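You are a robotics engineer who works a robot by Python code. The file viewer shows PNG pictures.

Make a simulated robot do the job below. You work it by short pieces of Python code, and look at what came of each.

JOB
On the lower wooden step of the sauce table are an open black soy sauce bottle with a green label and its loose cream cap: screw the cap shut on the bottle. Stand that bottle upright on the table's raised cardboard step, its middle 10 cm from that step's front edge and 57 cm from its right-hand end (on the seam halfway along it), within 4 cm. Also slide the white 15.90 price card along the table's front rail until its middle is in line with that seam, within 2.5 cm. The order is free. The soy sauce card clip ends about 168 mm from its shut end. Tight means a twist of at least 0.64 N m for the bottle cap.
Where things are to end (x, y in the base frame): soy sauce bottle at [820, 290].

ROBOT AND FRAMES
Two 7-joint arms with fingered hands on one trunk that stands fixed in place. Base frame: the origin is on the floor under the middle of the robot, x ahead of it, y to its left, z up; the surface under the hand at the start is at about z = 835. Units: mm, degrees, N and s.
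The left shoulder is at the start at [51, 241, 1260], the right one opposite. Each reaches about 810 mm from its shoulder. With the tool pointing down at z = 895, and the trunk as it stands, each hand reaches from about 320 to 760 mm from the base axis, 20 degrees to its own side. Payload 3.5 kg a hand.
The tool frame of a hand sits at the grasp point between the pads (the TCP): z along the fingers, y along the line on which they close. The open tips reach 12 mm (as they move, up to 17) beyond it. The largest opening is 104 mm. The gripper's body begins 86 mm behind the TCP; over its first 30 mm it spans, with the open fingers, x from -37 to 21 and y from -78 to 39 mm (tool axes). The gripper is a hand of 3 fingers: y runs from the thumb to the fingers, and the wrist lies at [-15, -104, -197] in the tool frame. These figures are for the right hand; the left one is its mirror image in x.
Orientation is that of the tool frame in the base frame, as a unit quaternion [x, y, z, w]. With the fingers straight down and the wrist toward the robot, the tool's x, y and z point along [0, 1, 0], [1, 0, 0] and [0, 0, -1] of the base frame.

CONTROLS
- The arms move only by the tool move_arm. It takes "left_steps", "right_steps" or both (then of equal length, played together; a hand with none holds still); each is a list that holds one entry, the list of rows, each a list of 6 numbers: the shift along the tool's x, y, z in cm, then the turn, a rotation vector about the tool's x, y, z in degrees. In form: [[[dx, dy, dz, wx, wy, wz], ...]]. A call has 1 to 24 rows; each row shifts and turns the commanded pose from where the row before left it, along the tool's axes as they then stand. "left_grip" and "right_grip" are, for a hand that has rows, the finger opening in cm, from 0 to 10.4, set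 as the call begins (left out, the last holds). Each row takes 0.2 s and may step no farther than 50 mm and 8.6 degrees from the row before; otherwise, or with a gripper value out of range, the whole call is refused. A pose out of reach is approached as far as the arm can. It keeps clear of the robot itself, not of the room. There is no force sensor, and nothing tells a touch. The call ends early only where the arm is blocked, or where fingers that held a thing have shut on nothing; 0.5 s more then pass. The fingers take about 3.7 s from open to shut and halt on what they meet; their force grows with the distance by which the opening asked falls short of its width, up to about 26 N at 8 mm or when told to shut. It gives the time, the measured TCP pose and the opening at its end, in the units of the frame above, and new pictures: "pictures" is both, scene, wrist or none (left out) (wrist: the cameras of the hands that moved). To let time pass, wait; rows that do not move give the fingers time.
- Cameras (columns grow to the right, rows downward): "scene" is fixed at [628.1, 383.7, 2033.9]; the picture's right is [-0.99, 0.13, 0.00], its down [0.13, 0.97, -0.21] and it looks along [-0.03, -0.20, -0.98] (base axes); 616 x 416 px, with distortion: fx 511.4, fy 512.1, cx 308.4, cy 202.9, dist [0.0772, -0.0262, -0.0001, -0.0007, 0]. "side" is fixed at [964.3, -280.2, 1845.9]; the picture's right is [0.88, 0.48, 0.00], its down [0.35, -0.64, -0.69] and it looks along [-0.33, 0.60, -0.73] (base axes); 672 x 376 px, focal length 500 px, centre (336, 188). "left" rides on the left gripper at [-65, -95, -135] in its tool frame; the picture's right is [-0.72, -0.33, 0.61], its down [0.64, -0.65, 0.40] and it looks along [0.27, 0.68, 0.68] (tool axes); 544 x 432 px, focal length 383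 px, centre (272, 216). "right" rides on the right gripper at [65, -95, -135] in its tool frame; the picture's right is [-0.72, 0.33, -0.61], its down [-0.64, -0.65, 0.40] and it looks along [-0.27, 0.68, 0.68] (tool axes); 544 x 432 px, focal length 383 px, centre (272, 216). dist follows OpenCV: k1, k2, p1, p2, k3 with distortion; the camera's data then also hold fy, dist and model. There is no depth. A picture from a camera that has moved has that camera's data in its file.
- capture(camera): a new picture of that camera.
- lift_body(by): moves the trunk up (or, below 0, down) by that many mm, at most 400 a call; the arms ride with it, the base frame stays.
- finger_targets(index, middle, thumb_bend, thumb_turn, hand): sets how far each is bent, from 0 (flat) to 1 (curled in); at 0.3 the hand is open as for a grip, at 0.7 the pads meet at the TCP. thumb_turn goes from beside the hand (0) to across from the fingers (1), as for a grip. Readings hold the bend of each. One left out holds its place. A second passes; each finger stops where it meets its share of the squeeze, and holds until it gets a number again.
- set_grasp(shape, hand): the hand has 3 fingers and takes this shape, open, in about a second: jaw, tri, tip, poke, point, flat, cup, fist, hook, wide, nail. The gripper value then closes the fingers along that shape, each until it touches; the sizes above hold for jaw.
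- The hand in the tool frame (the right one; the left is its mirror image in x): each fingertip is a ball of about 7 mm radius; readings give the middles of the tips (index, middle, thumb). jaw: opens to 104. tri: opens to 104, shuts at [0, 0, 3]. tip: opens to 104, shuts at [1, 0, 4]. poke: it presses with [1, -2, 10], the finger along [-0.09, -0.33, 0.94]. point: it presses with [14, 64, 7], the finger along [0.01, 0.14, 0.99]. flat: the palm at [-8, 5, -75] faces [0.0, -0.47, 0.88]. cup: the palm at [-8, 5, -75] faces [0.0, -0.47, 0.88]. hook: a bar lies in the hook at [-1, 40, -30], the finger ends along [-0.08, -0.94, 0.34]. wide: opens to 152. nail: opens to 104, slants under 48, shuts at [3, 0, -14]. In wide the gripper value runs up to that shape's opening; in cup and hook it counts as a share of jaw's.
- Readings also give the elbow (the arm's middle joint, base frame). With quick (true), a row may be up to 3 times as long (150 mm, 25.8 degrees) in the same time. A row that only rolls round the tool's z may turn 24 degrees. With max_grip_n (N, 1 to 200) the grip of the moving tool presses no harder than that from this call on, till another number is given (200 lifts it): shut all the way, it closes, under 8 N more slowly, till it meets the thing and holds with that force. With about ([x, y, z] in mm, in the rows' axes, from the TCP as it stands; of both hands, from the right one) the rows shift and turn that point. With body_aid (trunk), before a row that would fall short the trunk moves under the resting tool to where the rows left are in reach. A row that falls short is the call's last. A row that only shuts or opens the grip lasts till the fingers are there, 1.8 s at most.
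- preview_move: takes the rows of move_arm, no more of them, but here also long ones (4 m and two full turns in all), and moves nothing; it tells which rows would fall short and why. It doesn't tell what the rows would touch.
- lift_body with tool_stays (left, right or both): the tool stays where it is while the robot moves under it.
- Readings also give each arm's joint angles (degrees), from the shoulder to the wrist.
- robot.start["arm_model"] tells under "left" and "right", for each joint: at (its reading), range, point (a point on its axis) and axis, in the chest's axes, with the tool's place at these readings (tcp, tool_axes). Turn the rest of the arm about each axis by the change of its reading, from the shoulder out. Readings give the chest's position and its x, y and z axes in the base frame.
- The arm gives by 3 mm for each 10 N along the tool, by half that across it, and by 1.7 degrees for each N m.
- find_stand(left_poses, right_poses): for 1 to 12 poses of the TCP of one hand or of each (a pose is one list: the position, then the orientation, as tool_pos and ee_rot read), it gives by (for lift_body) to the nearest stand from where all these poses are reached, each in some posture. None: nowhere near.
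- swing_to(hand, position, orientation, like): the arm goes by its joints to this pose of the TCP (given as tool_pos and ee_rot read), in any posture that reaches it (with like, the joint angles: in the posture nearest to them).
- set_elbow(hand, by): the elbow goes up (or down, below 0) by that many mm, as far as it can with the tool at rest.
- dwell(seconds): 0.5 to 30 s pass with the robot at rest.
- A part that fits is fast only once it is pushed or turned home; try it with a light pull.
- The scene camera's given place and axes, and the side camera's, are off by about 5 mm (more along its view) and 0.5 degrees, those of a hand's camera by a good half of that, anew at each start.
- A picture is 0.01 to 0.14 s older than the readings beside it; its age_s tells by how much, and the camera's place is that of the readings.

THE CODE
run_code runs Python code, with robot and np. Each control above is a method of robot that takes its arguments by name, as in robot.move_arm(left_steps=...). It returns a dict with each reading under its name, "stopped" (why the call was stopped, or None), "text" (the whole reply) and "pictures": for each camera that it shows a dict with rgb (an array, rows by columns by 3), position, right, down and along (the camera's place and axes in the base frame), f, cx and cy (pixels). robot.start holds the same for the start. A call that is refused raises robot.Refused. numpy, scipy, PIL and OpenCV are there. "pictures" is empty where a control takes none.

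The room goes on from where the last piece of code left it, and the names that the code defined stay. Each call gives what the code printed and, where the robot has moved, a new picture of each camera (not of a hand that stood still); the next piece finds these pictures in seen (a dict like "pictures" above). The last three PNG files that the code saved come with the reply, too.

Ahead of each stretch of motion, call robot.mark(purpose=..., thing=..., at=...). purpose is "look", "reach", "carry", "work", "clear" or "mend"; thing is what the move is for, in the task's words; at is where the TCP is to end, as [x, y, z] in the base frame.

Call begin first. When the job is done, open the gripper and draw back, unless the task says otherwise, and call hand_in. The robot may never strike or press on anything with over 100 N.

Request:
begin()

```text
The code runs in /workdir/runs/start0.
time: 0.0
left_tool_pos: [404.7, 397.9, 1330.9]
left_ee_rot: [0.708, 0.706, 0.0, 0.0]
left_gripper_width: 103.6
left_shape: jaw
left_bend: [0.3, 0.3, 0.3, 0.97]
left_fingertips: [[-6.4, 58.3, 3.0], [10.7, 58.8, 3.4], [1.0, -58.3, 2.1]]
left_joint angles: [100.5, 67.1, -37.1, 103.4, 83.1, -115.2, 29.2]
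left_elbow: [184.1, 511.1, 1294.1]
right_tool_pos: [566.7, -36.7, 1252.8]
right_ee_rot: [0.707, 0.707, -0.001, 0.0]
right_gripper_width: 103.7
right_shape: jaw
right_bend: [0.3, 0.3, 0.3, 0.97]
right_fingertips: [[6.3, 58.4, 3.5], [-11.6, 59.7, 4.1], [-0.2, -59.2, 2.2]]
right_joint angles: [95.2, 5.2, -50.0, 77.0, 43.4, -109.1, 49.9]
right_elbow: [352.5, -249.4, 1282.2]
trunk travel left (down, up): [-356.0, 398.0]
chest position: [32.0, -0.7, 1260.5]
chest axes: [[0.9962, 0.0, -0.087], [0.0, 1.0, 0.0], [0.087, 0.0, 0.9962]]
at 0 s; pictures: scene, right, left, side
```

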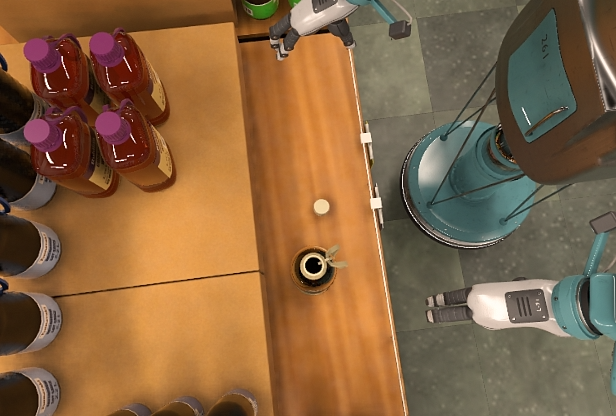

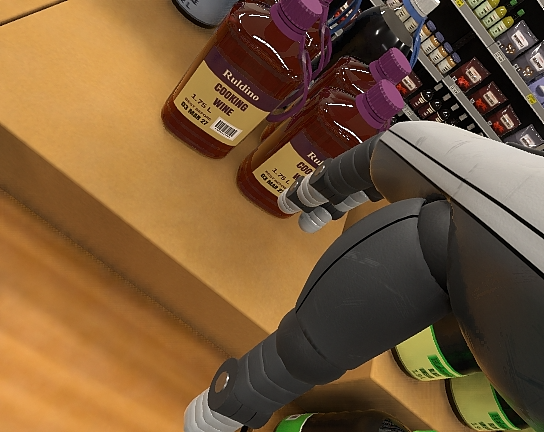

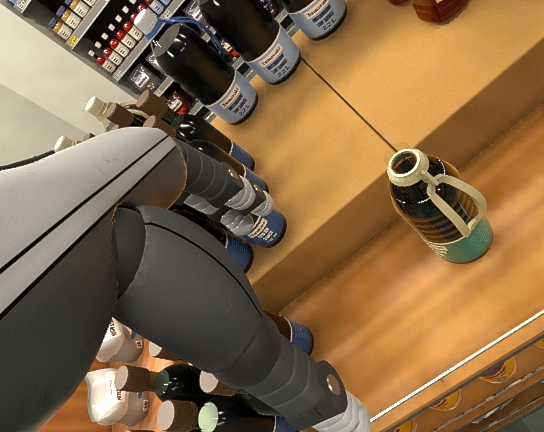

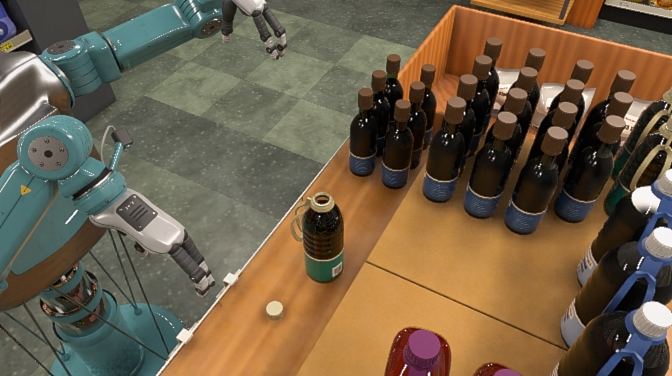

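```python
from PIL import Image
import cv2, json
S=robot.start
print(S.keys())
for k,v in S['pictures'].items():
    print(k,{a:b for a,b in v.items() if a!='rgb'})
print(S['arm_model'])
def up(p,name,box=None,s=3):
    im=Image.fromarray(np.asarray(p['rgb']).astype(np.uint8))
    if box: im=im.crop(box)
    im=im.resize((int(im.width*s),int(im.height*s)),Image.LANCZOS); im.save(name)
up(S['pictures']['scene'],'a.png',(250,100,450,320),5)
up(S['pictures']['side'],'b.png',(150,170,400,376),5)
up(S['pictures']['left'],'c.png',(330,100,544,432),4)
```

```text
dict_keys(['stopped', 'text', 'time', 'left_tool_pos', 'left_ee_rot', 'left_gripper_width', 'left_shape', 'left_bend', 'left_fingertips', 'left_joint angles', 'left_elbow', 'right_tool_pos', 'right_ee_rot', 'right_gripper_width', 'right_shape', 'right_bend', 'right_fingertips', 'right_joint angles', 'right_elbow', 'trunk travel left (down, up)', 'chest position', 'chest axes', 'pictures', 'arm_model'])
scene {'position': array([ 628.1,  383.7, 2033.9]), 'right': array([-0.9917,  0.1285,  0.    ]), 'down': array([ 0.1258,  0.9706, -0.2054]), 'along': array([-0.0264, -0.2037, -0.9787]), 'f': 511.4, 'cx': 308.4, 'cy': 202.9, 'fy': 512.1, 'dist': array([ 0.0772, -0.0262, -0.0001, -0.0007,  0.    ]), 'model': 'radial', 'age_s': 0.101}
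right {'position': array([ 472.3,   28.1, 1386.9]), 'right': array([ 0.3264, -0.7194,  0.6132]), 'down': array([-0.6523, -0.6409, -0.4047]), 'along': array([ 0.6841, -0.2679, -0.6784]), 'f': 383.3, 'cx': 272.0, 'cy': 216.0, 'age_s': 0.089}
left {'position': array([ 311. ,  333.3, 1466.3]), 'right': array([-0.3252, -0.7199, -0.6131]), 'down': array([-0.6539,  0.6396, -0.4042]), 'along': array([ 0.6831,  0.2695, -0.6787]), 'f': 383.3, 'cx': 272.0, 'cy': 216.0, 'age_s': 0.097}
side {'position': array([ 964.3, -280.2, 1845.9]), 'right': array([0.8754, 0.4834, 0.    ]), 'down': array([ 0.3512, -0.636 , -0.6872]), 'along': array([-0.3322,  0.6016, -0.7265]), 'f': 500.1, 'cx': 336.0, 'cy': 188.0, 'age_s': 0.093}
{'left': {'at': [100.45, 67.11, -37.14, 103.38, 83.14, -115.17, 29.23], 'range': [[-66.0, 170.0], [-23.0, 147.0], [-147.0, 147.0], [2.0, 144.0], [-164.0, 164.0], [-115.0, 115.0], [-172.0, 172.0]], 'point': [[20.0, 173.5, 0.0], [20.0, 240.5, 0.0], [54.6, 323.9, 6.4], [146.9, 511.6, 46.7], [187.3, 496.5, 129.8], [244.6, 412.9, 289.7], [281.4, 412.9, 248.8]], 'axis': [[0.0, -1.0, 0.0], [-0.1814, 0.0, 0.9834], [-0.3825, -0.9212, -0.0706], [0.8318, -0.3101, -0.4605], [-0.3029, 0.4416, -0.8445], [-0.3626, -0.8729, -0.3264], [-0.6689, -0.0001, 0.7434]], 'slides': [False, False, False, False, False, False, False], 'tcp': [365.8, 397.8, 102.2], 'tool_axes': [[-0.0004, 1.0, -0.0002], [0.9962, 0.0004, 0.0868], [0.0868, -0.0002, -0.9962]]}, 'right': {'at': [95.18, 5.23, -50.04, 77.05, 43.38, -109.06, 49.92], 'range': [[-66.0, 170.0], [-23.0, 147.0], [-147.0, 147.0], [2.0, 144.0], [-164.0, 164.0], [-115.0, 115.0], [-172.0, 172.0]], 'point': [[20.0, -173.5, 0.0], [20.0, -240.5, 0.0], [109.7, -248.8, 8.1], [319.5, -246.1, 45.7], [368.0, -189.1, 101.9], [412.2, -52.2, 224.9], [449.0, -52.1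, 184.0]], 'axis': [[0.0, -1.0, 0.0], [0.0902, 0.0, -0.9959], [0.9918, -0.0912, 0.0899], [-0.1275, -0.6396, 0.758], [0.2337, 0.7234, 0.6497], [0.5694, -0.6434, 0.5116], [0.6686, 0.0004, -0.7436]], 'slides': [False, False, False, False, False, False, False], 'tcp': [533.3, -37.0, 37.4], 'tool_axes': [[-0.0007, 1.0, -0.0001], [0.9963, 0.0007, 0.0865], [0.0865, 0.0, -0.9963]]}}
at 0 s; pictures: a.png, b.png, c.png
```

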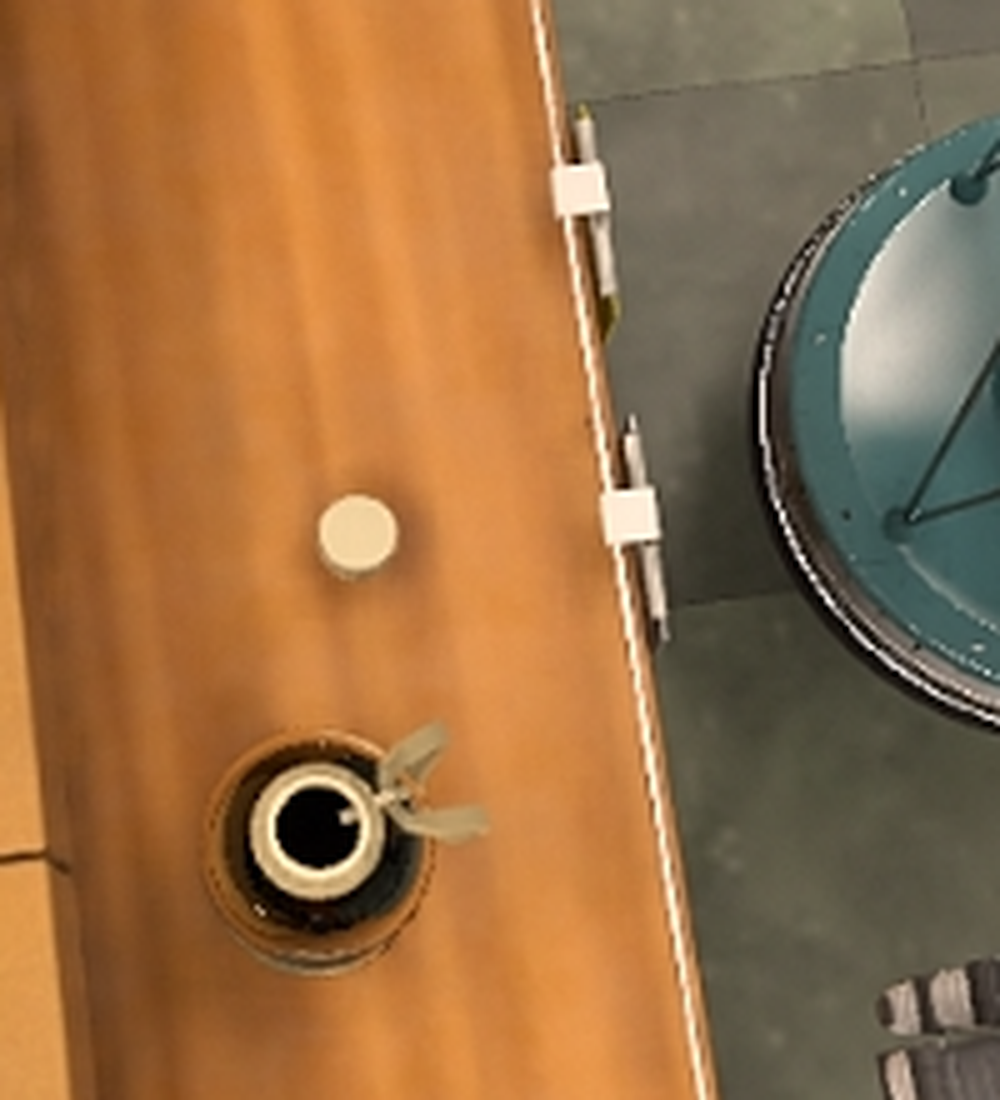

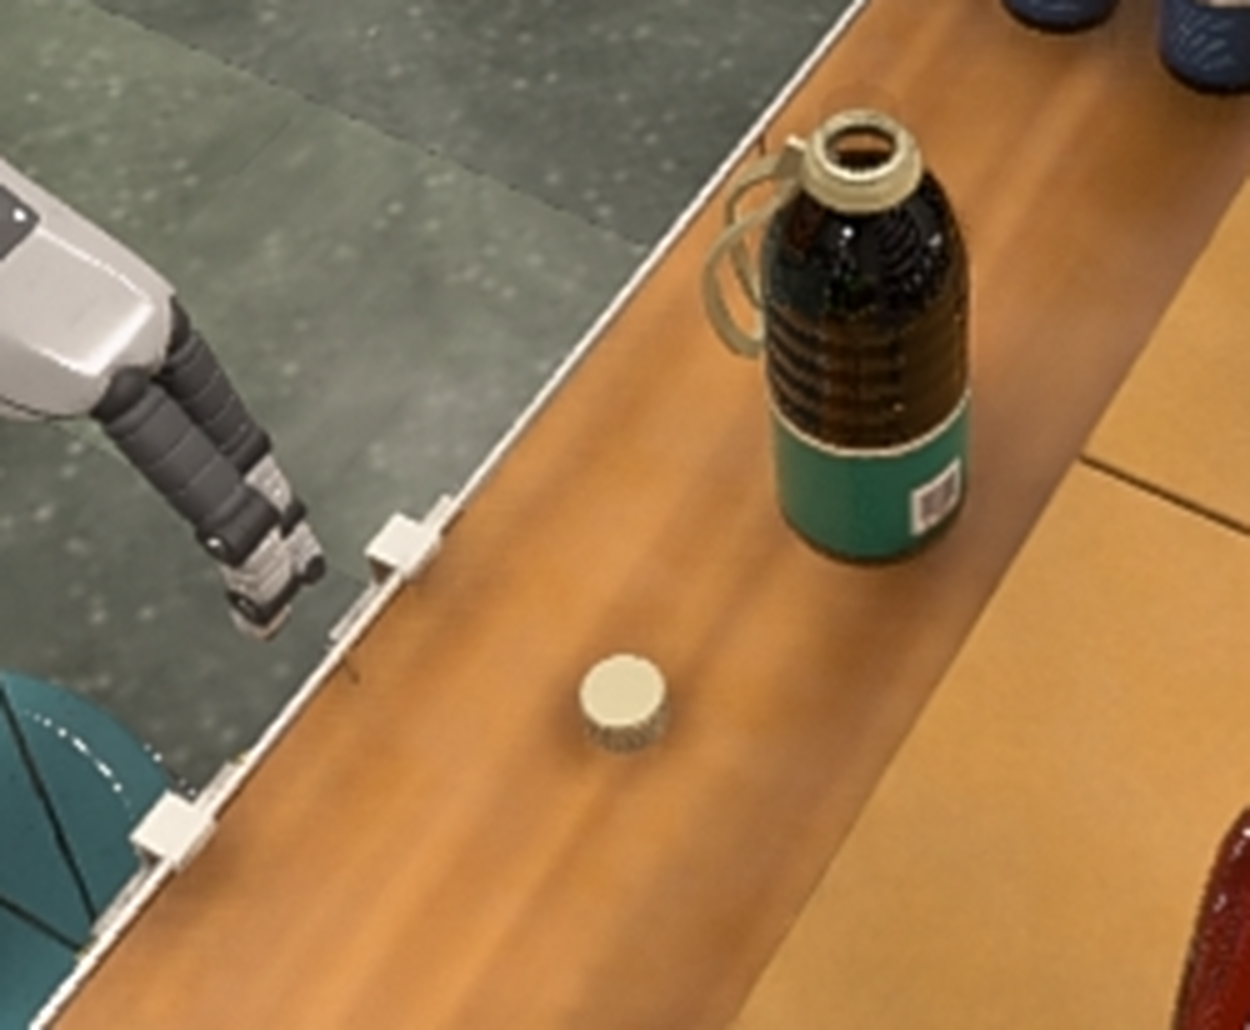

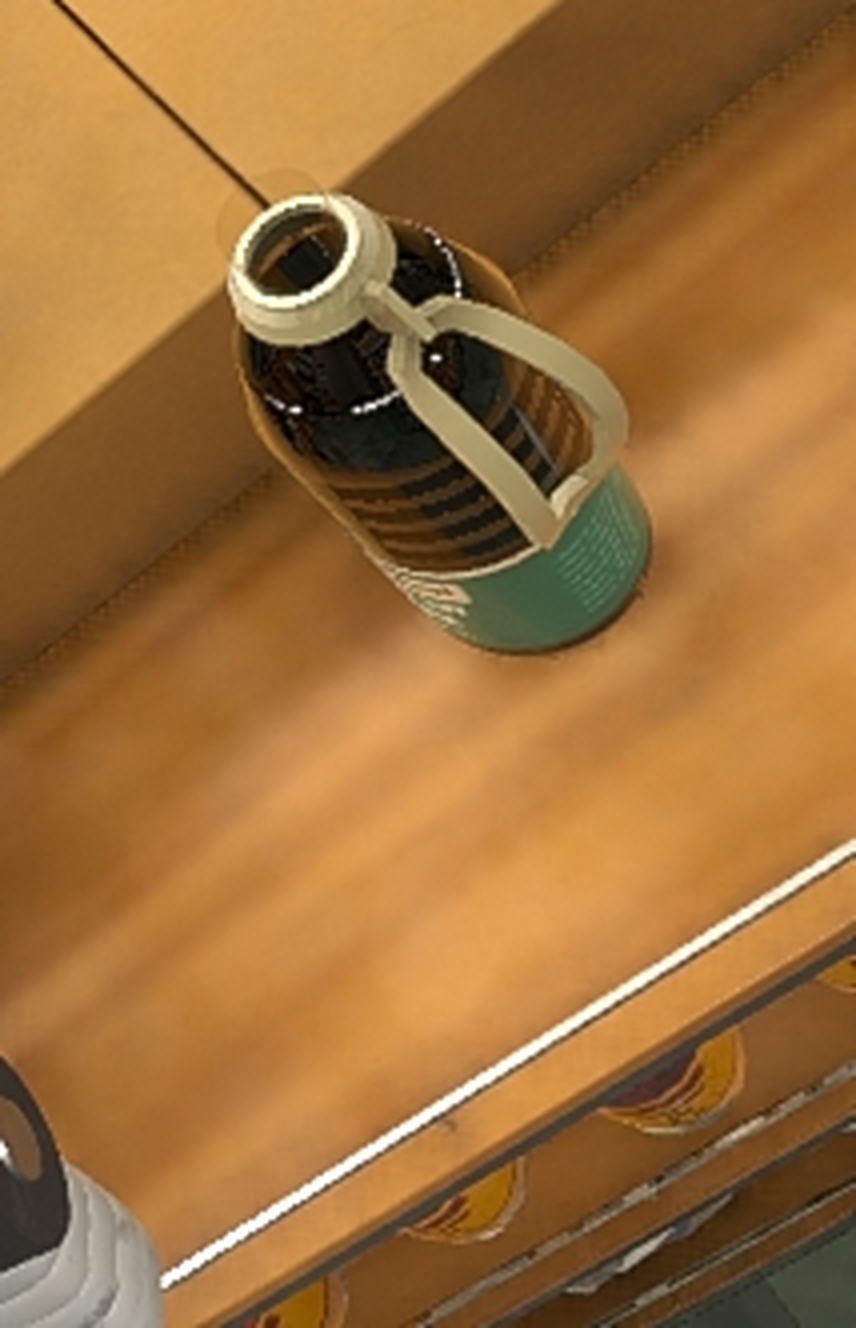

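```python
from scipy.spatial.transform import Rotation as Rot
def ray(p,u,v):
    fy=p.get('fy',p['f'])
    if 'dist' in p and p['dist'] is not None:
        K=np.array([[p['f'],0,p['cx']],[0,fy,p['cy']],[0,0,1.]])
        x,y=cv2.undistortPoints(np.array([[[u,v]]],float),K,np.array(p['dist'],float))[0,0]
    else: x,y=(u-p['cx'])/p['f'],(v-p['cy'])/fy
    d=np.array(p['along'])+x*np.array(p['right'])+y*np.array(p['down'])
    return np.array(p['position'],float),d/np.linalg.norm(d)
def proj(p,X):
    X=np.atleast_2d(np.array(X,float))-p['position']
    c=np.stack([X@p['right'],X@p['down'],X@p['along']],1)
    fy=p.get('fy',p['f'])
    K=np.array([[p['f'],0,p['cx']],[0,fy,p['cy']],[0,0,1.]])
    d=np.array(p['dist'],float) if 'dist' in p else np.zeros(5)
    return cv2.projectPoints(c,np.zeros(3),np.zeros(3),K,d)[0][:,0,:]
def tri(*rs):
    A=np.zeros((3,3));b=np.zeros(3)
    for o,d in rs:
        M=np.eye(3)-np.outer(d,d);A+=M;b+=M@o
    X=np.linalg.solve(A,b)
    return X.round(1),[round(float(np.linalg.norm(np.cross(X-o,d))),1) for o,d in rs]
def onz(r,z):
    o,d=r;return (o+d*(z-o[2])/d[2]).round(1)
P=S['pictures'];sc,sd,L,Rr=P['scene'],P['side'],P['left'],P['right']
A=lambda x,y:ray(sc,250+x/5-.5,100+y/5-.5)
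B=lambda x,y:ray(sd,150+x/5-.5,170+y/5-.5)
C=lambda x,y:ray(L,330+x/4-.5,100+y/4-.5)
print('cap top',tri(A(358,533),B(623,690)))
print('collar top',tri(A(317,825),B(860,143),C(296,251)))
print('clip1',tri(A(630,515),B(401,541)))
print('clip2',tri(A(580,189),B(172,826)))
print('seam front',tri(A(48,856),B(1083,459)))
print('seam',tri(ray(sc,55,296),ray(sd,566,348)), onz(ray(sc,55,296),960))
print('rail',[onz(A(*q),860) for q in [(536,0),(600,440),(703,1100)]],[onz(B(*q),860) for q in [(865,0),(300,688),(35,1025)]],[onz(C(*q),860) for q in [(856,848),(163,1283)]])
up(P['scene'],'a.png',None,2.5)
up(P['side'],'b.png',None,2.5)
up(P['left'],'c.png',(370,130,450,210),12)
```

```text
cap top (array([568.6, 151.1, 859.6]), [0.8, 0.8])
collar top (array([ 608.6,  303.3, 1093.6]), [0.7, 0.5, 0.5])
clip1 (array([442.3, 160.9, 871.7]), [0.1, 0.1])
clip2 (array([442.1,   1.2, 869.7]), [1.1, 1.1])
seam front (array([720.3, 291.1, 965.6]), [1.5, 1.5])
seam (array([1129.1,  287.8,  976.7]), [3.3, 3.3]) [1133.5  285.3  960. ]
rail [array([ 446.4, -100.8,  860. ]), array([448.8, 121.1, 860. ]), array([450. , 425.5, 860. ])] [array([445.6, 580.5, 860. ]), array([443.8,  82.9, 860. ]), array([447.2, -88.7, 860. ])] [array([455.8, 292.8, 860. ]), array([455.9, 578.9, 860. ])]
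at 0 s; pictures: a.png, b.png, c.png
```

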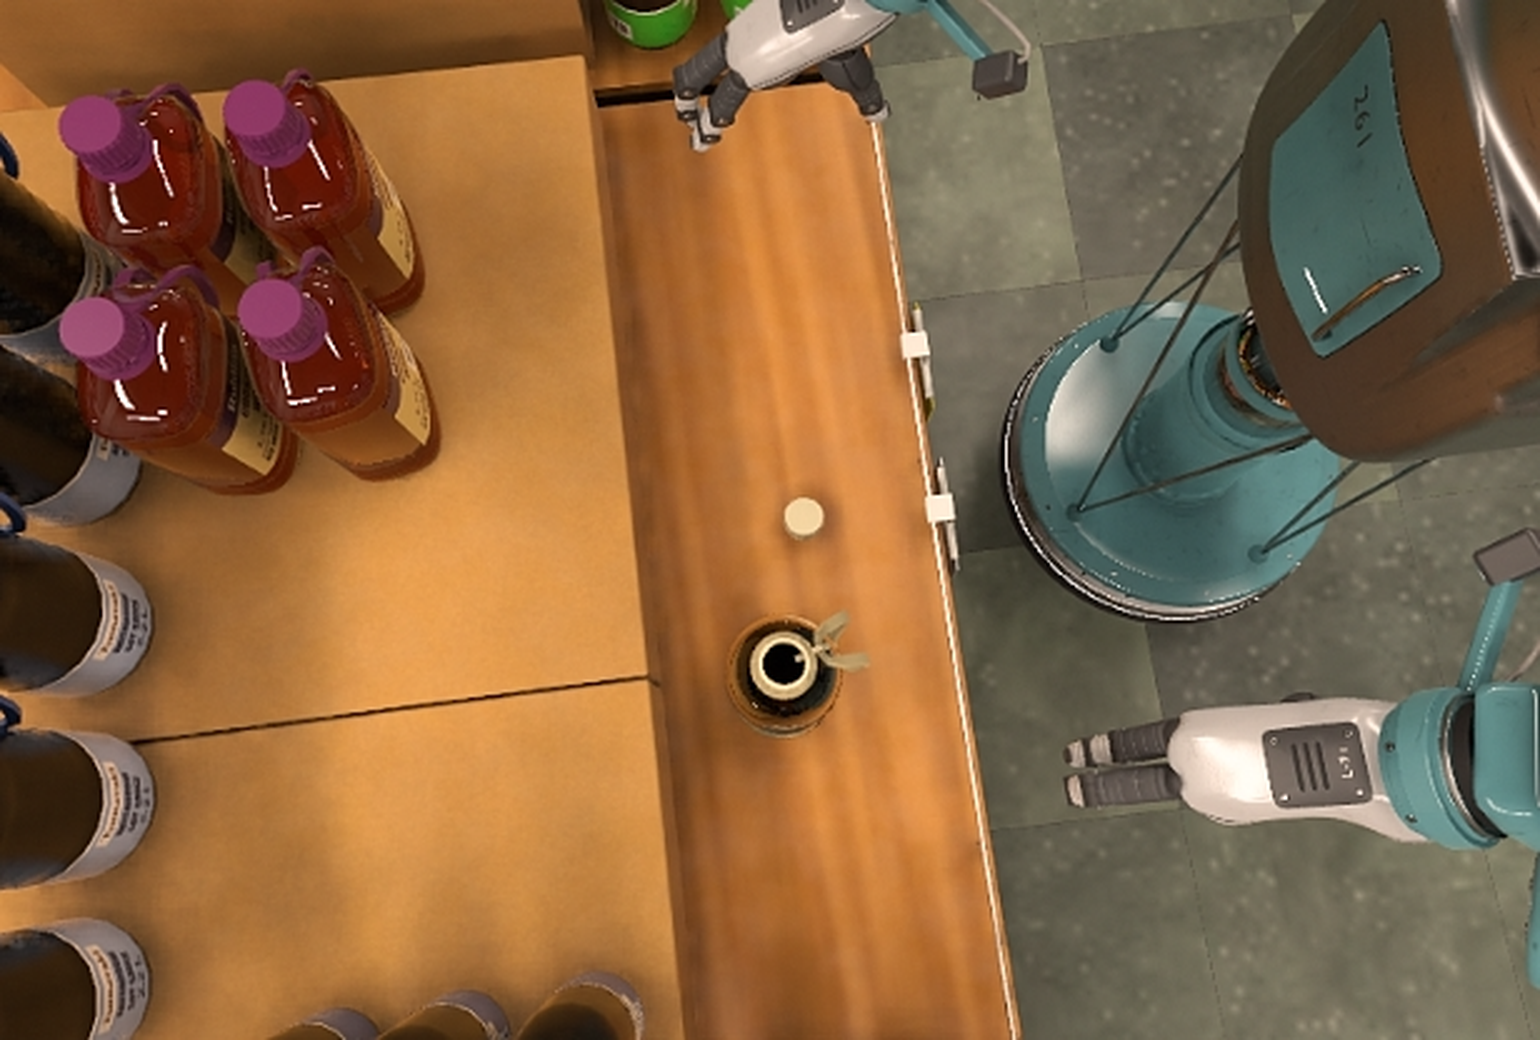

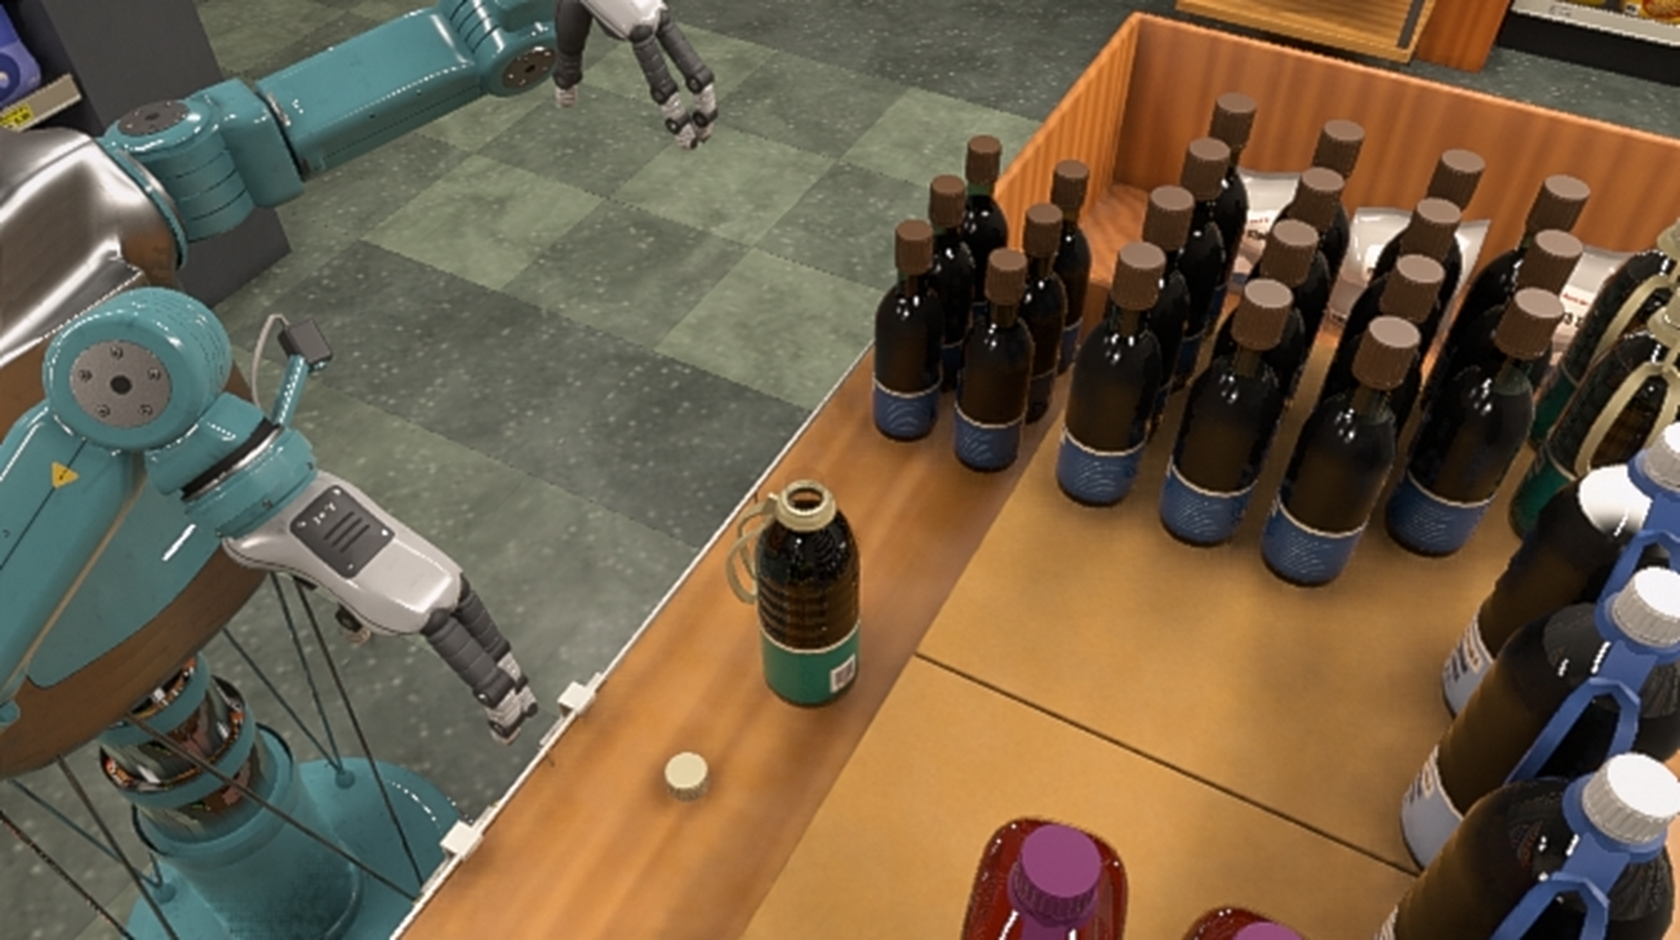

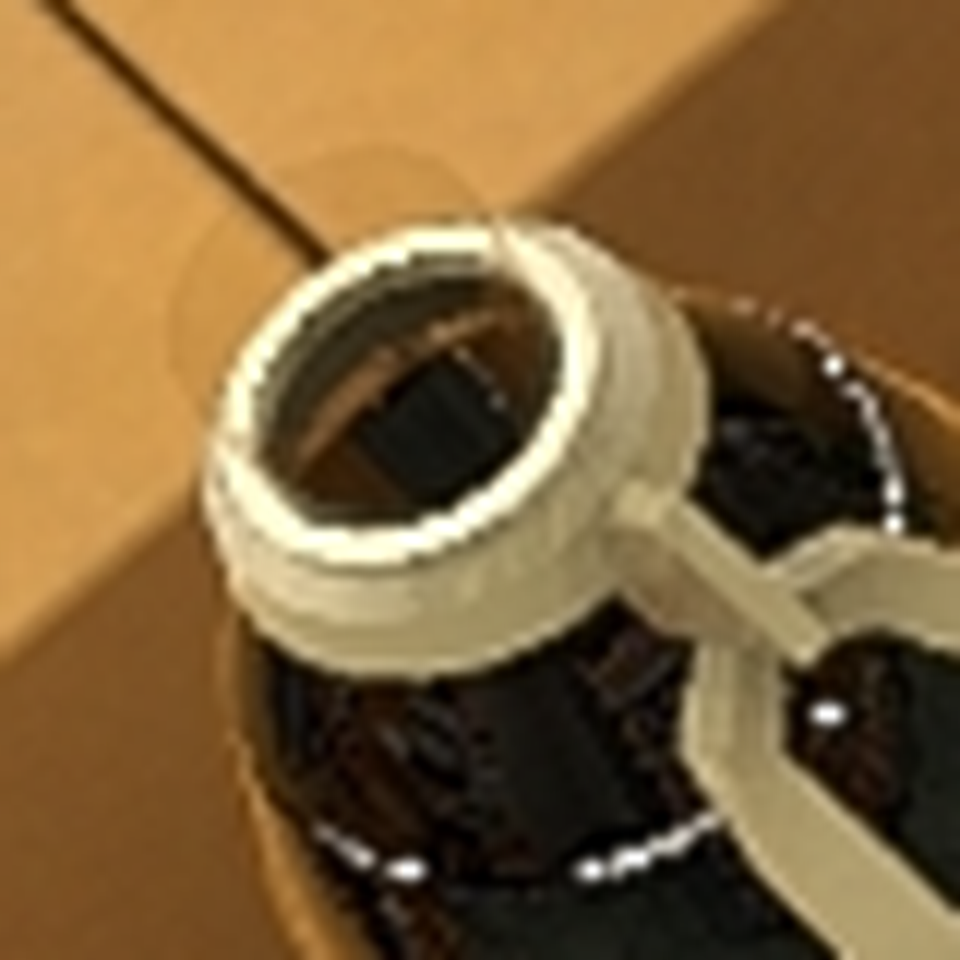

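```python
from PIL import ImageDraw
def circ(c,r,z,n=60):
    t=np.linspace(0,2*np.pi,n);return np.stack([c[0]+r*np.cos(t),c[1]+r*np.sin(t),np.full(n,z)],1)
def overlay(p,name,box,s,curves,col=None):
    im=Image.fromarray(np.asarray(p['rgb']).astype(np.uint8)).crop(box)
    im=im.resize((int(im.width*s),int(im.height*s)),Image.LANCZOS);d=ImageDraw.Draw(im)
    cols=['red','cyan','lime','magenta','blue','yellow']
    for i,c in enumerate(curves):
        q=(proj(p,c)+.5-np.array(box[:2]))*s
        for x,y in q: d.ellipse([x-1.5,y-1.5,x+1.5,y+1.5],fill=cols[i%6])
    im.save(name)
bc=(608.6,303.3)
cur=[circ(bc,47,840),circ(bc,47,925),circ(bc,47,1010),circ(bc,20,1093.6),circ(bc,24,1075),circ(bc,17,1108),circ((568.6,151.1),19,859.6),circ((568.6,151.1),19,838)]
overlay(sd,'a.png',(250,180,360,330),8,cur)
overlay(L,'b.png',(370,130,510,280),8,cur)
overlay(sc,'c.png',(280,190,360,300),10,cur)
print('handle bottom',tri(B(755,352),C(560,525)))
print('handle hinge',tri(B(793,142),C(432,335),A(403,795)))
def side_R(hand,a):
    a=np.radians(a);z=np.array([np.cos(a),np.sin(a),0]);x=np.array([0,0,-1. if hand=='left' else 1.]);return np.stack([x,np.cross(z,x),z],1)
def down_R(a):
    a=np.radians(a);y=np.array([np.cos(a),np.sin(a),0]);z=np.array([0,0,-1.]);return np.stack([np.cross(y,z),y,z],1)
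def pose(p,R): return [float(v) for v in p]+[float(v) for v in Rot.from_matrix(R).as_quat()]
for a in (-20,-35,-50,-65):
    print('L place',a,robot.find_stand(left_poses=[pose((830,285,1080),side_R('left',a))])['text'])
for a in (50,70,90):
    print('R hold',a,robot.find_stand(right_poses=[pose((612,313,940),side_R('right',a))])['text'])
for a in (45,):
    print('R cap',a,robot.find_stand(right_poses=[pose((609,303,1110),down_R(a))])['text'])
for a in (-120,-90,-60,0,60,90,120):
    print('L cap',a,robot.find_stand(left_poses=[pose((609,303,1110),down_R(a))])['text'])
```

```text
handle bottom (array([561.7, 290.4, 943.9]), [4.2, 4.2])
handle hinge (array([ 574. ,  296.1, 1077. ]), [6.9, 6.9, 2.2])
L place -20 by: -300.0
L place -35 by: -300.0
L place -50 by: -300.0
L place -65 by: -300.0
R hold 50 by: None
R hold 70 by: -300.0
R hold 90 by: -300.0
R cap 45 by: None
L cap -120 by: None
L cap -90 by: None
L cap -60 by: -100.0
L cap 0 by: 0.0
L cap 60 by: -100.0
L cap 90 by: -100.0
L cap 120 by: None
at 0 s; pictures: scene, side, a.png, b.png, c.png
```

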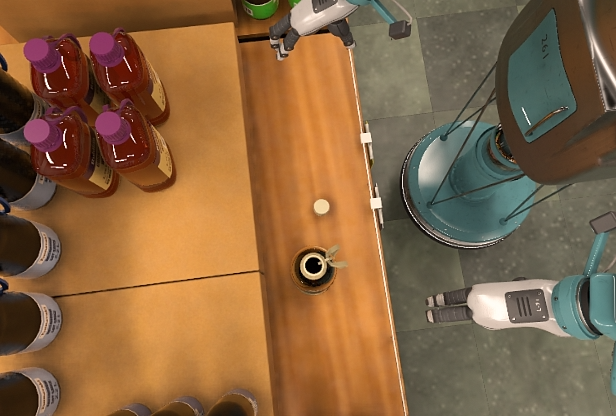

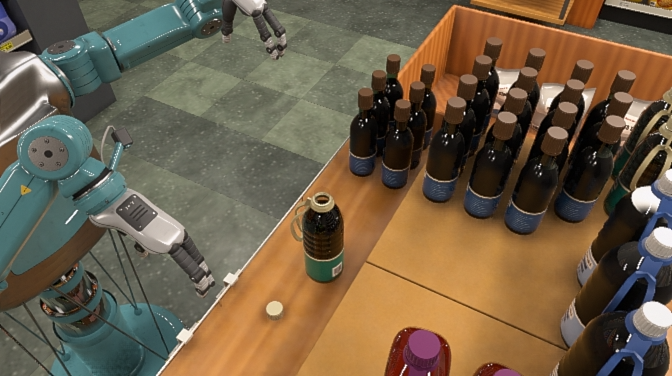

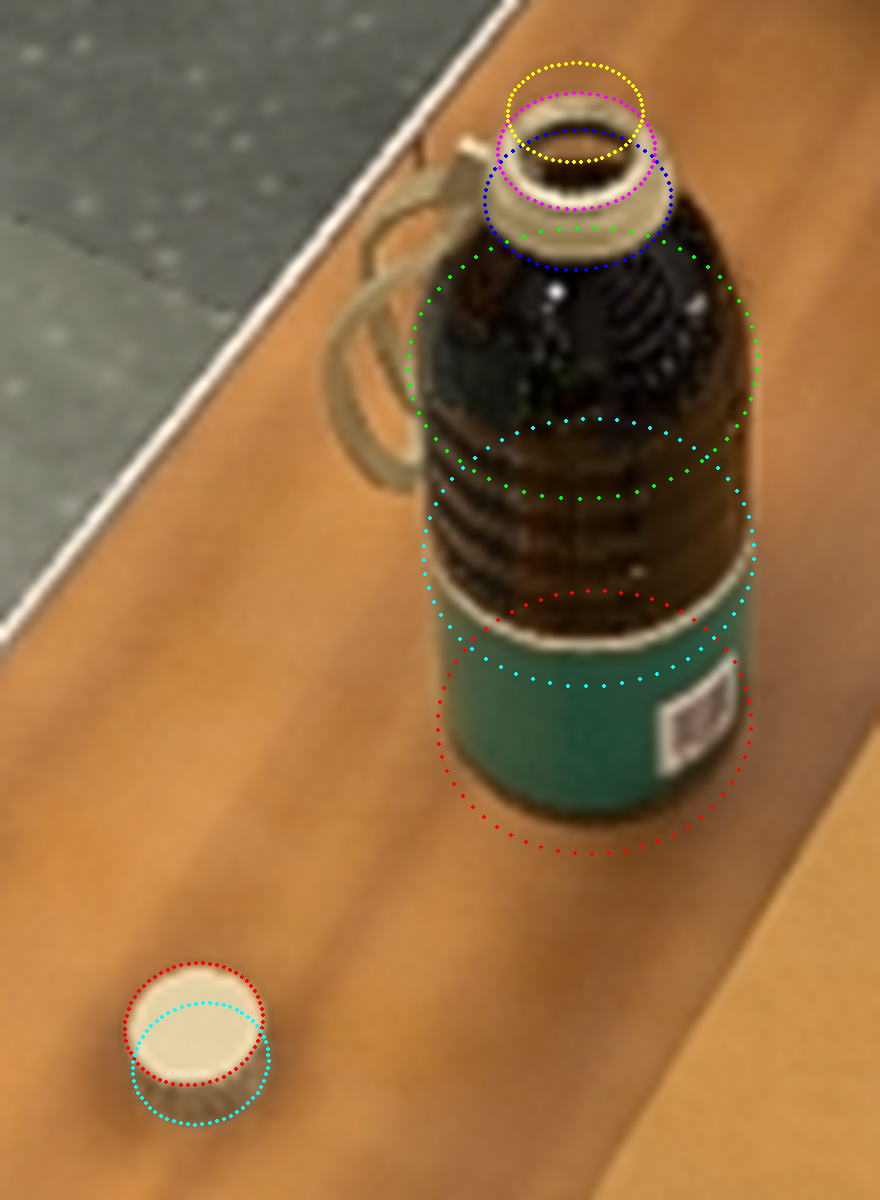

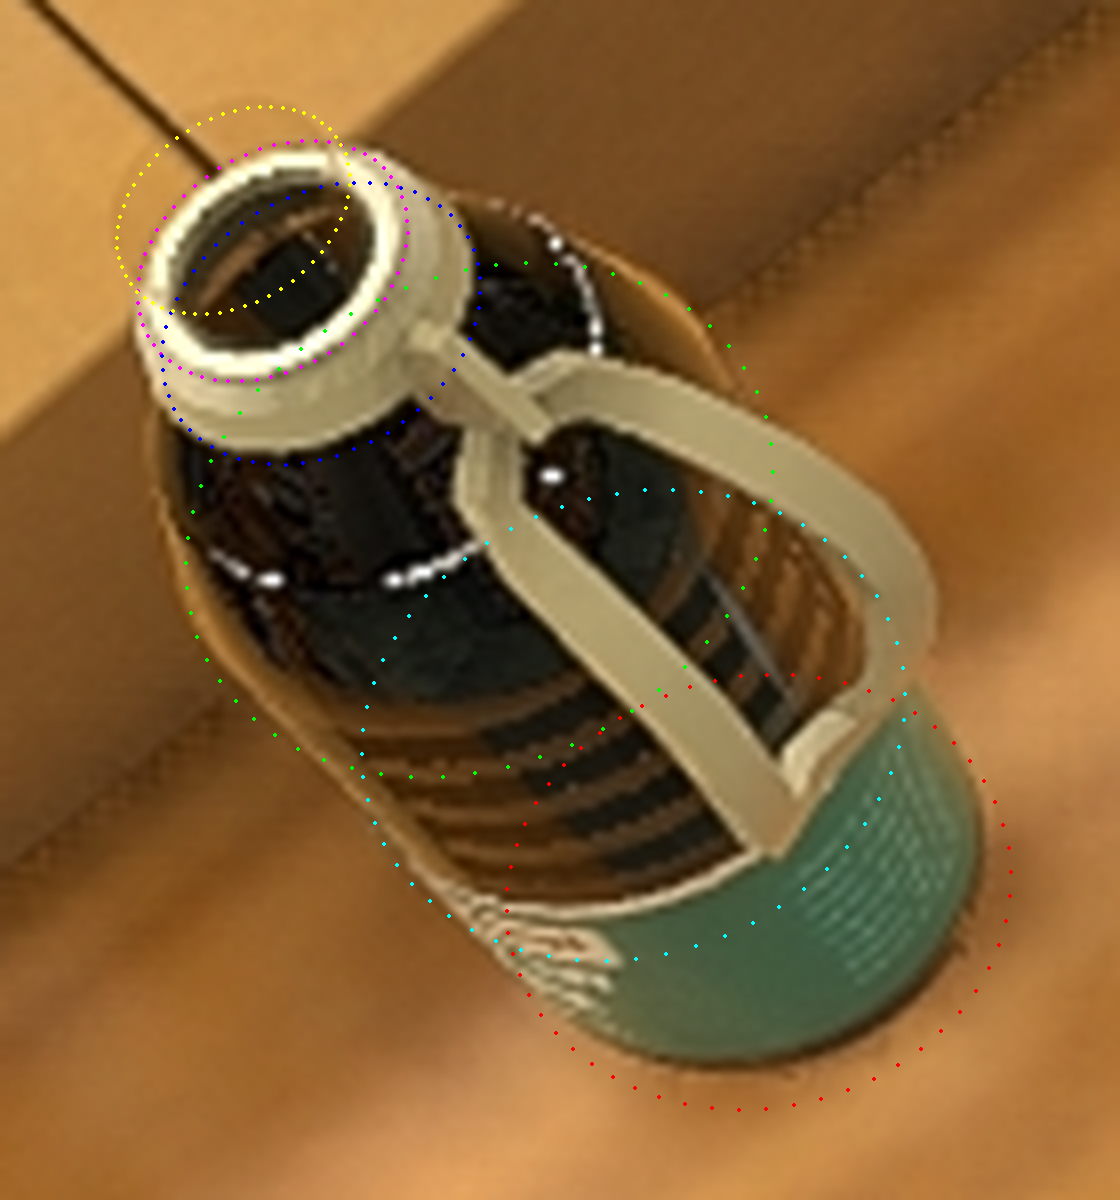

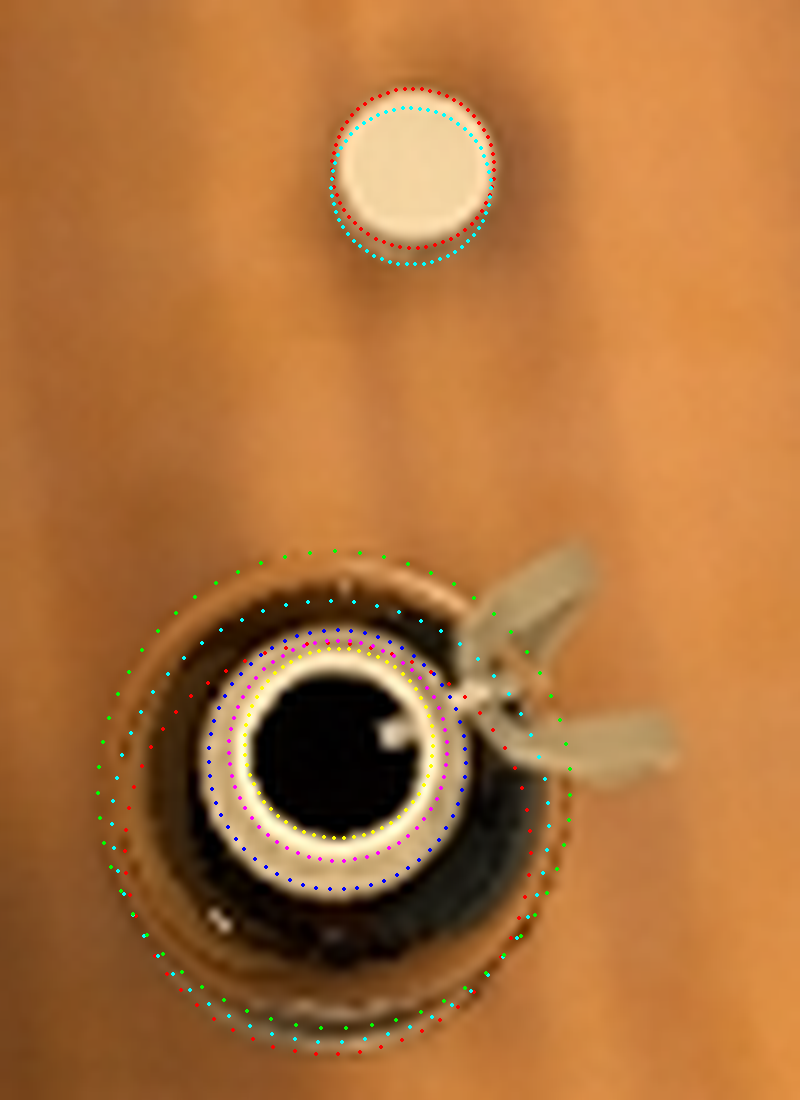

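```python
from scipy.optimize import least_squares
AM=S['arm_model']
def fk(hand,q,chest=None):
    m=AM[hand];R=np.eye(3);t=np.zeros(3);pts=[]
    for i in range(7):
        p=np.array(m['point'][i]);a=np.array(m['axis'][i]);a=a/np.linalg.norm(a)
        pts.append(R@p+t)
        Ri=cv2.Rodrigues(a*np.radians(q[i]-m['at'][i]))[0]
        t=t+R@(p-Ri@p);R=R@Ri
    p=R@np.array(m['tcp'])+t;Rt=R@np.array(m['tool_axes']).T
    cp,cR=chest if chest is not None else CH0
    return cR@p+cp,cR@Rt,[cR@x+cp for x in pts]
CH0=(np.array(S['chest position']),np.array(S['chest axes']).T)
for h in('left','right'):
    p,R,pts=fk(h,S[h+'_joint angles']);print(p.round(1),R.round(3),pts[3].round(1),pts[5].round(1))
    for e in (2,10,20,30,40):
        q=list(S[h+'_joint angles']);q[3]=e;pts=fk(h,q)[2];print(e,np.linalg.norm(pts[5]-pts[1]).round(1),end='; ')
    print()
print('handle bottom',tri(ray(sc,280+52-.5,190+67-.5),C(560,520)))
for z in (1080,):
  for x in (780,800,810,820,830,850,880,910,940):
    print(x,z,robot.find_stand(left_poses=[pose((x,285,z),side_R('left',-30))])['text'])
r=robot.preview_move(left_steps=[[[0,0,30,0,0,0]]]);print(r['text'],r.keys())
```

```text
[ 405.2  397.2 1330.9] [[-0.     1.     0.001]
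 [ 1.     0.     0.001]
 [ 0.001  0.001 -1.   ]] [ 182.4  510.9 1294.4] [ 300.5  412.1 1528.1]
2 580.9; 10 582.8; 20 581.2; 30 575.1; 40 564.7; 
[ 566.4  -37.7 1251.5] [[-0.001  1.    -0.001]
 [ 1.     0.001  0.   ]
 [ 0.    -0.001 -1.   ]] [ 354.3 -246.7 1278.4] [ 462.2  -52.9 1448.9]
2 580.9; 10 582.8; 20 581.2; 30 575.1; 40 564.7; 
handle bottom (array([564.9, 285.8, 947.3]), [6.8, 6.8])
780 1080 by: -200.0
800 1080 by: -200.0
810 1080 by: -300.0
820 1080 by: -300.0
830 1080 by: -300.0
850 1080 by: -300.0
880 1080 by: -300.0
910 1080 by: -300.0
940 1080 by: None
every row is in reach
left fingertips at the last pose, as now bent (base frame): [[463.0, 392.0, 1029.0], [464.0, 409.0, 1028.0], [346.0, 398.0, 1030.0]] dict_keys(['stopped', 'text', 'every row is in reach', 'left fingertips at the last pose, as now bent (base frame)', 'pictures'])
at 0 s; pictures: scene, side
```

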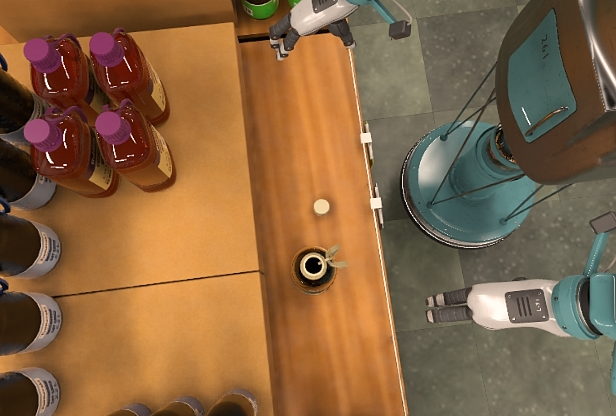

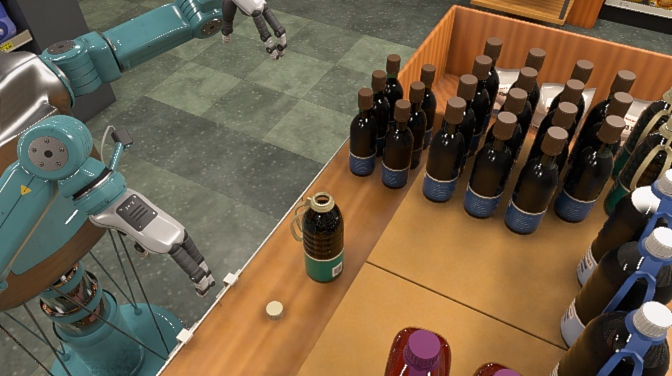

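```python
from scipy.spatial.transform import Slerp
def rd(r,h): return np.array(r[h+'_tool_pos'],float),Rot.from_quat(r[h+'_ee_rot']).as_matrix()
CMD={h:rd(S,h) for h in('left','right')}
def rows_from(start,poses):
    p0,R0=start;out=[]
    for p,R in poses:
        out.append([float(v) for v in np.r_[R0.T@(np.array(p,float)-p0)/10,np.degrees(Rot.from_matrix(R0.T@R).as_rotvec())]]);p0,R0=np.array(p,float),R
    return out
def pv(h,poses,start=None):
    return robot.preview_move(**{h+'_steps':[rows_from(start or CMD[h],poses)]})['text']
def sideL(a,pitch=0): return side_R('left',a)@Rot.from_euler('y',pitch,degrees=True).as_matrix()
print(sideL(-30,10).round(2))
print('Rcap',pv('right',[((569,151,950),down_R(29)),((569,151,850),down_R(29))]))
print('Lclip',pv('left',[((442,161,866),down_R(0)),((442,290,866),down_R(0)),((442,300,930),down_R(0)),((520,370,940),sideL(-40,10)),((620,295,925),sideL(-40,10)),((535,0,935),sideL(-55,10)),((640,250,1090),sideL(-35,10)),((780,285,1080),sideL(-30,10)),((832,283,1056),sideL(-30,10))]))
print('Rscrew',pv('right',[((525,10,1110),down_R(a)) for a in (30,60,80,90,100,110)]))
print('Rscrew',pv('right',[((525,10,1110),down_R(a)) for a in (0,-20,-40,-50,-60,-70,-80,-90)]))
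for z in (900,1000,1100,1200,1300,1400):
  print(z,[(x,robot.find_stand(left_poses=[pose((x,241,z),side_R('left',-28))])['by']) for x in range(720,960,20)])
```

```text
[[-0.15  0.5   0.85]
 [ 0.09  0.87 -0.49]
 [-0.98  0.   -0.17]]
Rcap every row is in reach
right fingertips at the last pose, as now bent (base frame): [[616.0, 185.0, 847.0], [625.0, 170.0, 846.0], [517.0, 123.0, 848.0]]
Lclip left hand would fall short: row 9 (row 9: the arm is stretched; short by 9.0 mm and 0.0 degrees; the last pose is in reach with the trunk moved by -100.0 mm; with body_aid the robot looks for a place from which the rows are in reach)
left fingertips at the last pose, as now bent (base frame): [[865.0, 333.0, 1062.0], [863.0, 334.0, 1045.0], [805.0, 232.0, 1057.0]]
Rscrew every row is in reach
right fingertips at the last pose, as now bent (base frame): [[499.0, 62.0, 1107.0], [514.0, 69.0, 1106.0], [544.0, -46.0, 1108.0]]
Rscrew every row is in reach
right fingertips at the last pose, as now bent (base frame): [[530.0, -48.0, 1107.0], [513.0, -49.0, 1106.0], [524.0, 69.0, 1108.0]]
900 [(720, -200.0), (740, -200.0), (760, -200.0), (780, -300.0), (800, -300.0), (820, -300.0), (840, -300.0), (860, -300.0), (880, -300.0), (900, -300.0), (920, -300.0), (940, None)]
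1000 [(720, -100.0), (740, -100.0), (760, -200.0), (780, -200.0), (800, -200.0), (820, -300.0), (840, -300.0), (860, -300.0), (880, -300.0), (900, -300.0), (920, -300.0), (940, None)]
1100 [(720, -100.0), (740, -100.0), (760, -100.0), (780, -200.0), (800, -200.0), (820, -300.0), (840, -300.0), (860, -300.0), (880, -300.0), (900, -300.0), (920, -300.0), (940, None)]
1200 [(720, 0.0), (740, -100.0), (760, -100.0), (780, -200.0), (800, -200.0), (820, -200.0), (840, -300.0), (860, -300.0), (880, -300.0), (900, None), (920, None), (940, None)]
1300 [(720, 0.0), (740, 0.0), (760, -100.0), (780, -100.0), (800, -100.0), (820, -100.0), (840, -100.0), (860, None), (880, None), (900, None), (920, None), (940, None)]
1400 [(720, 0.0), (740, 0.0), (760, 0.0), (780, 0.0), (800, 0.0), (820, None), (840, None), (860, None), (880, None), (900, None), (920, None), (940, None)]
at 0 s; pictures: scene, side
```

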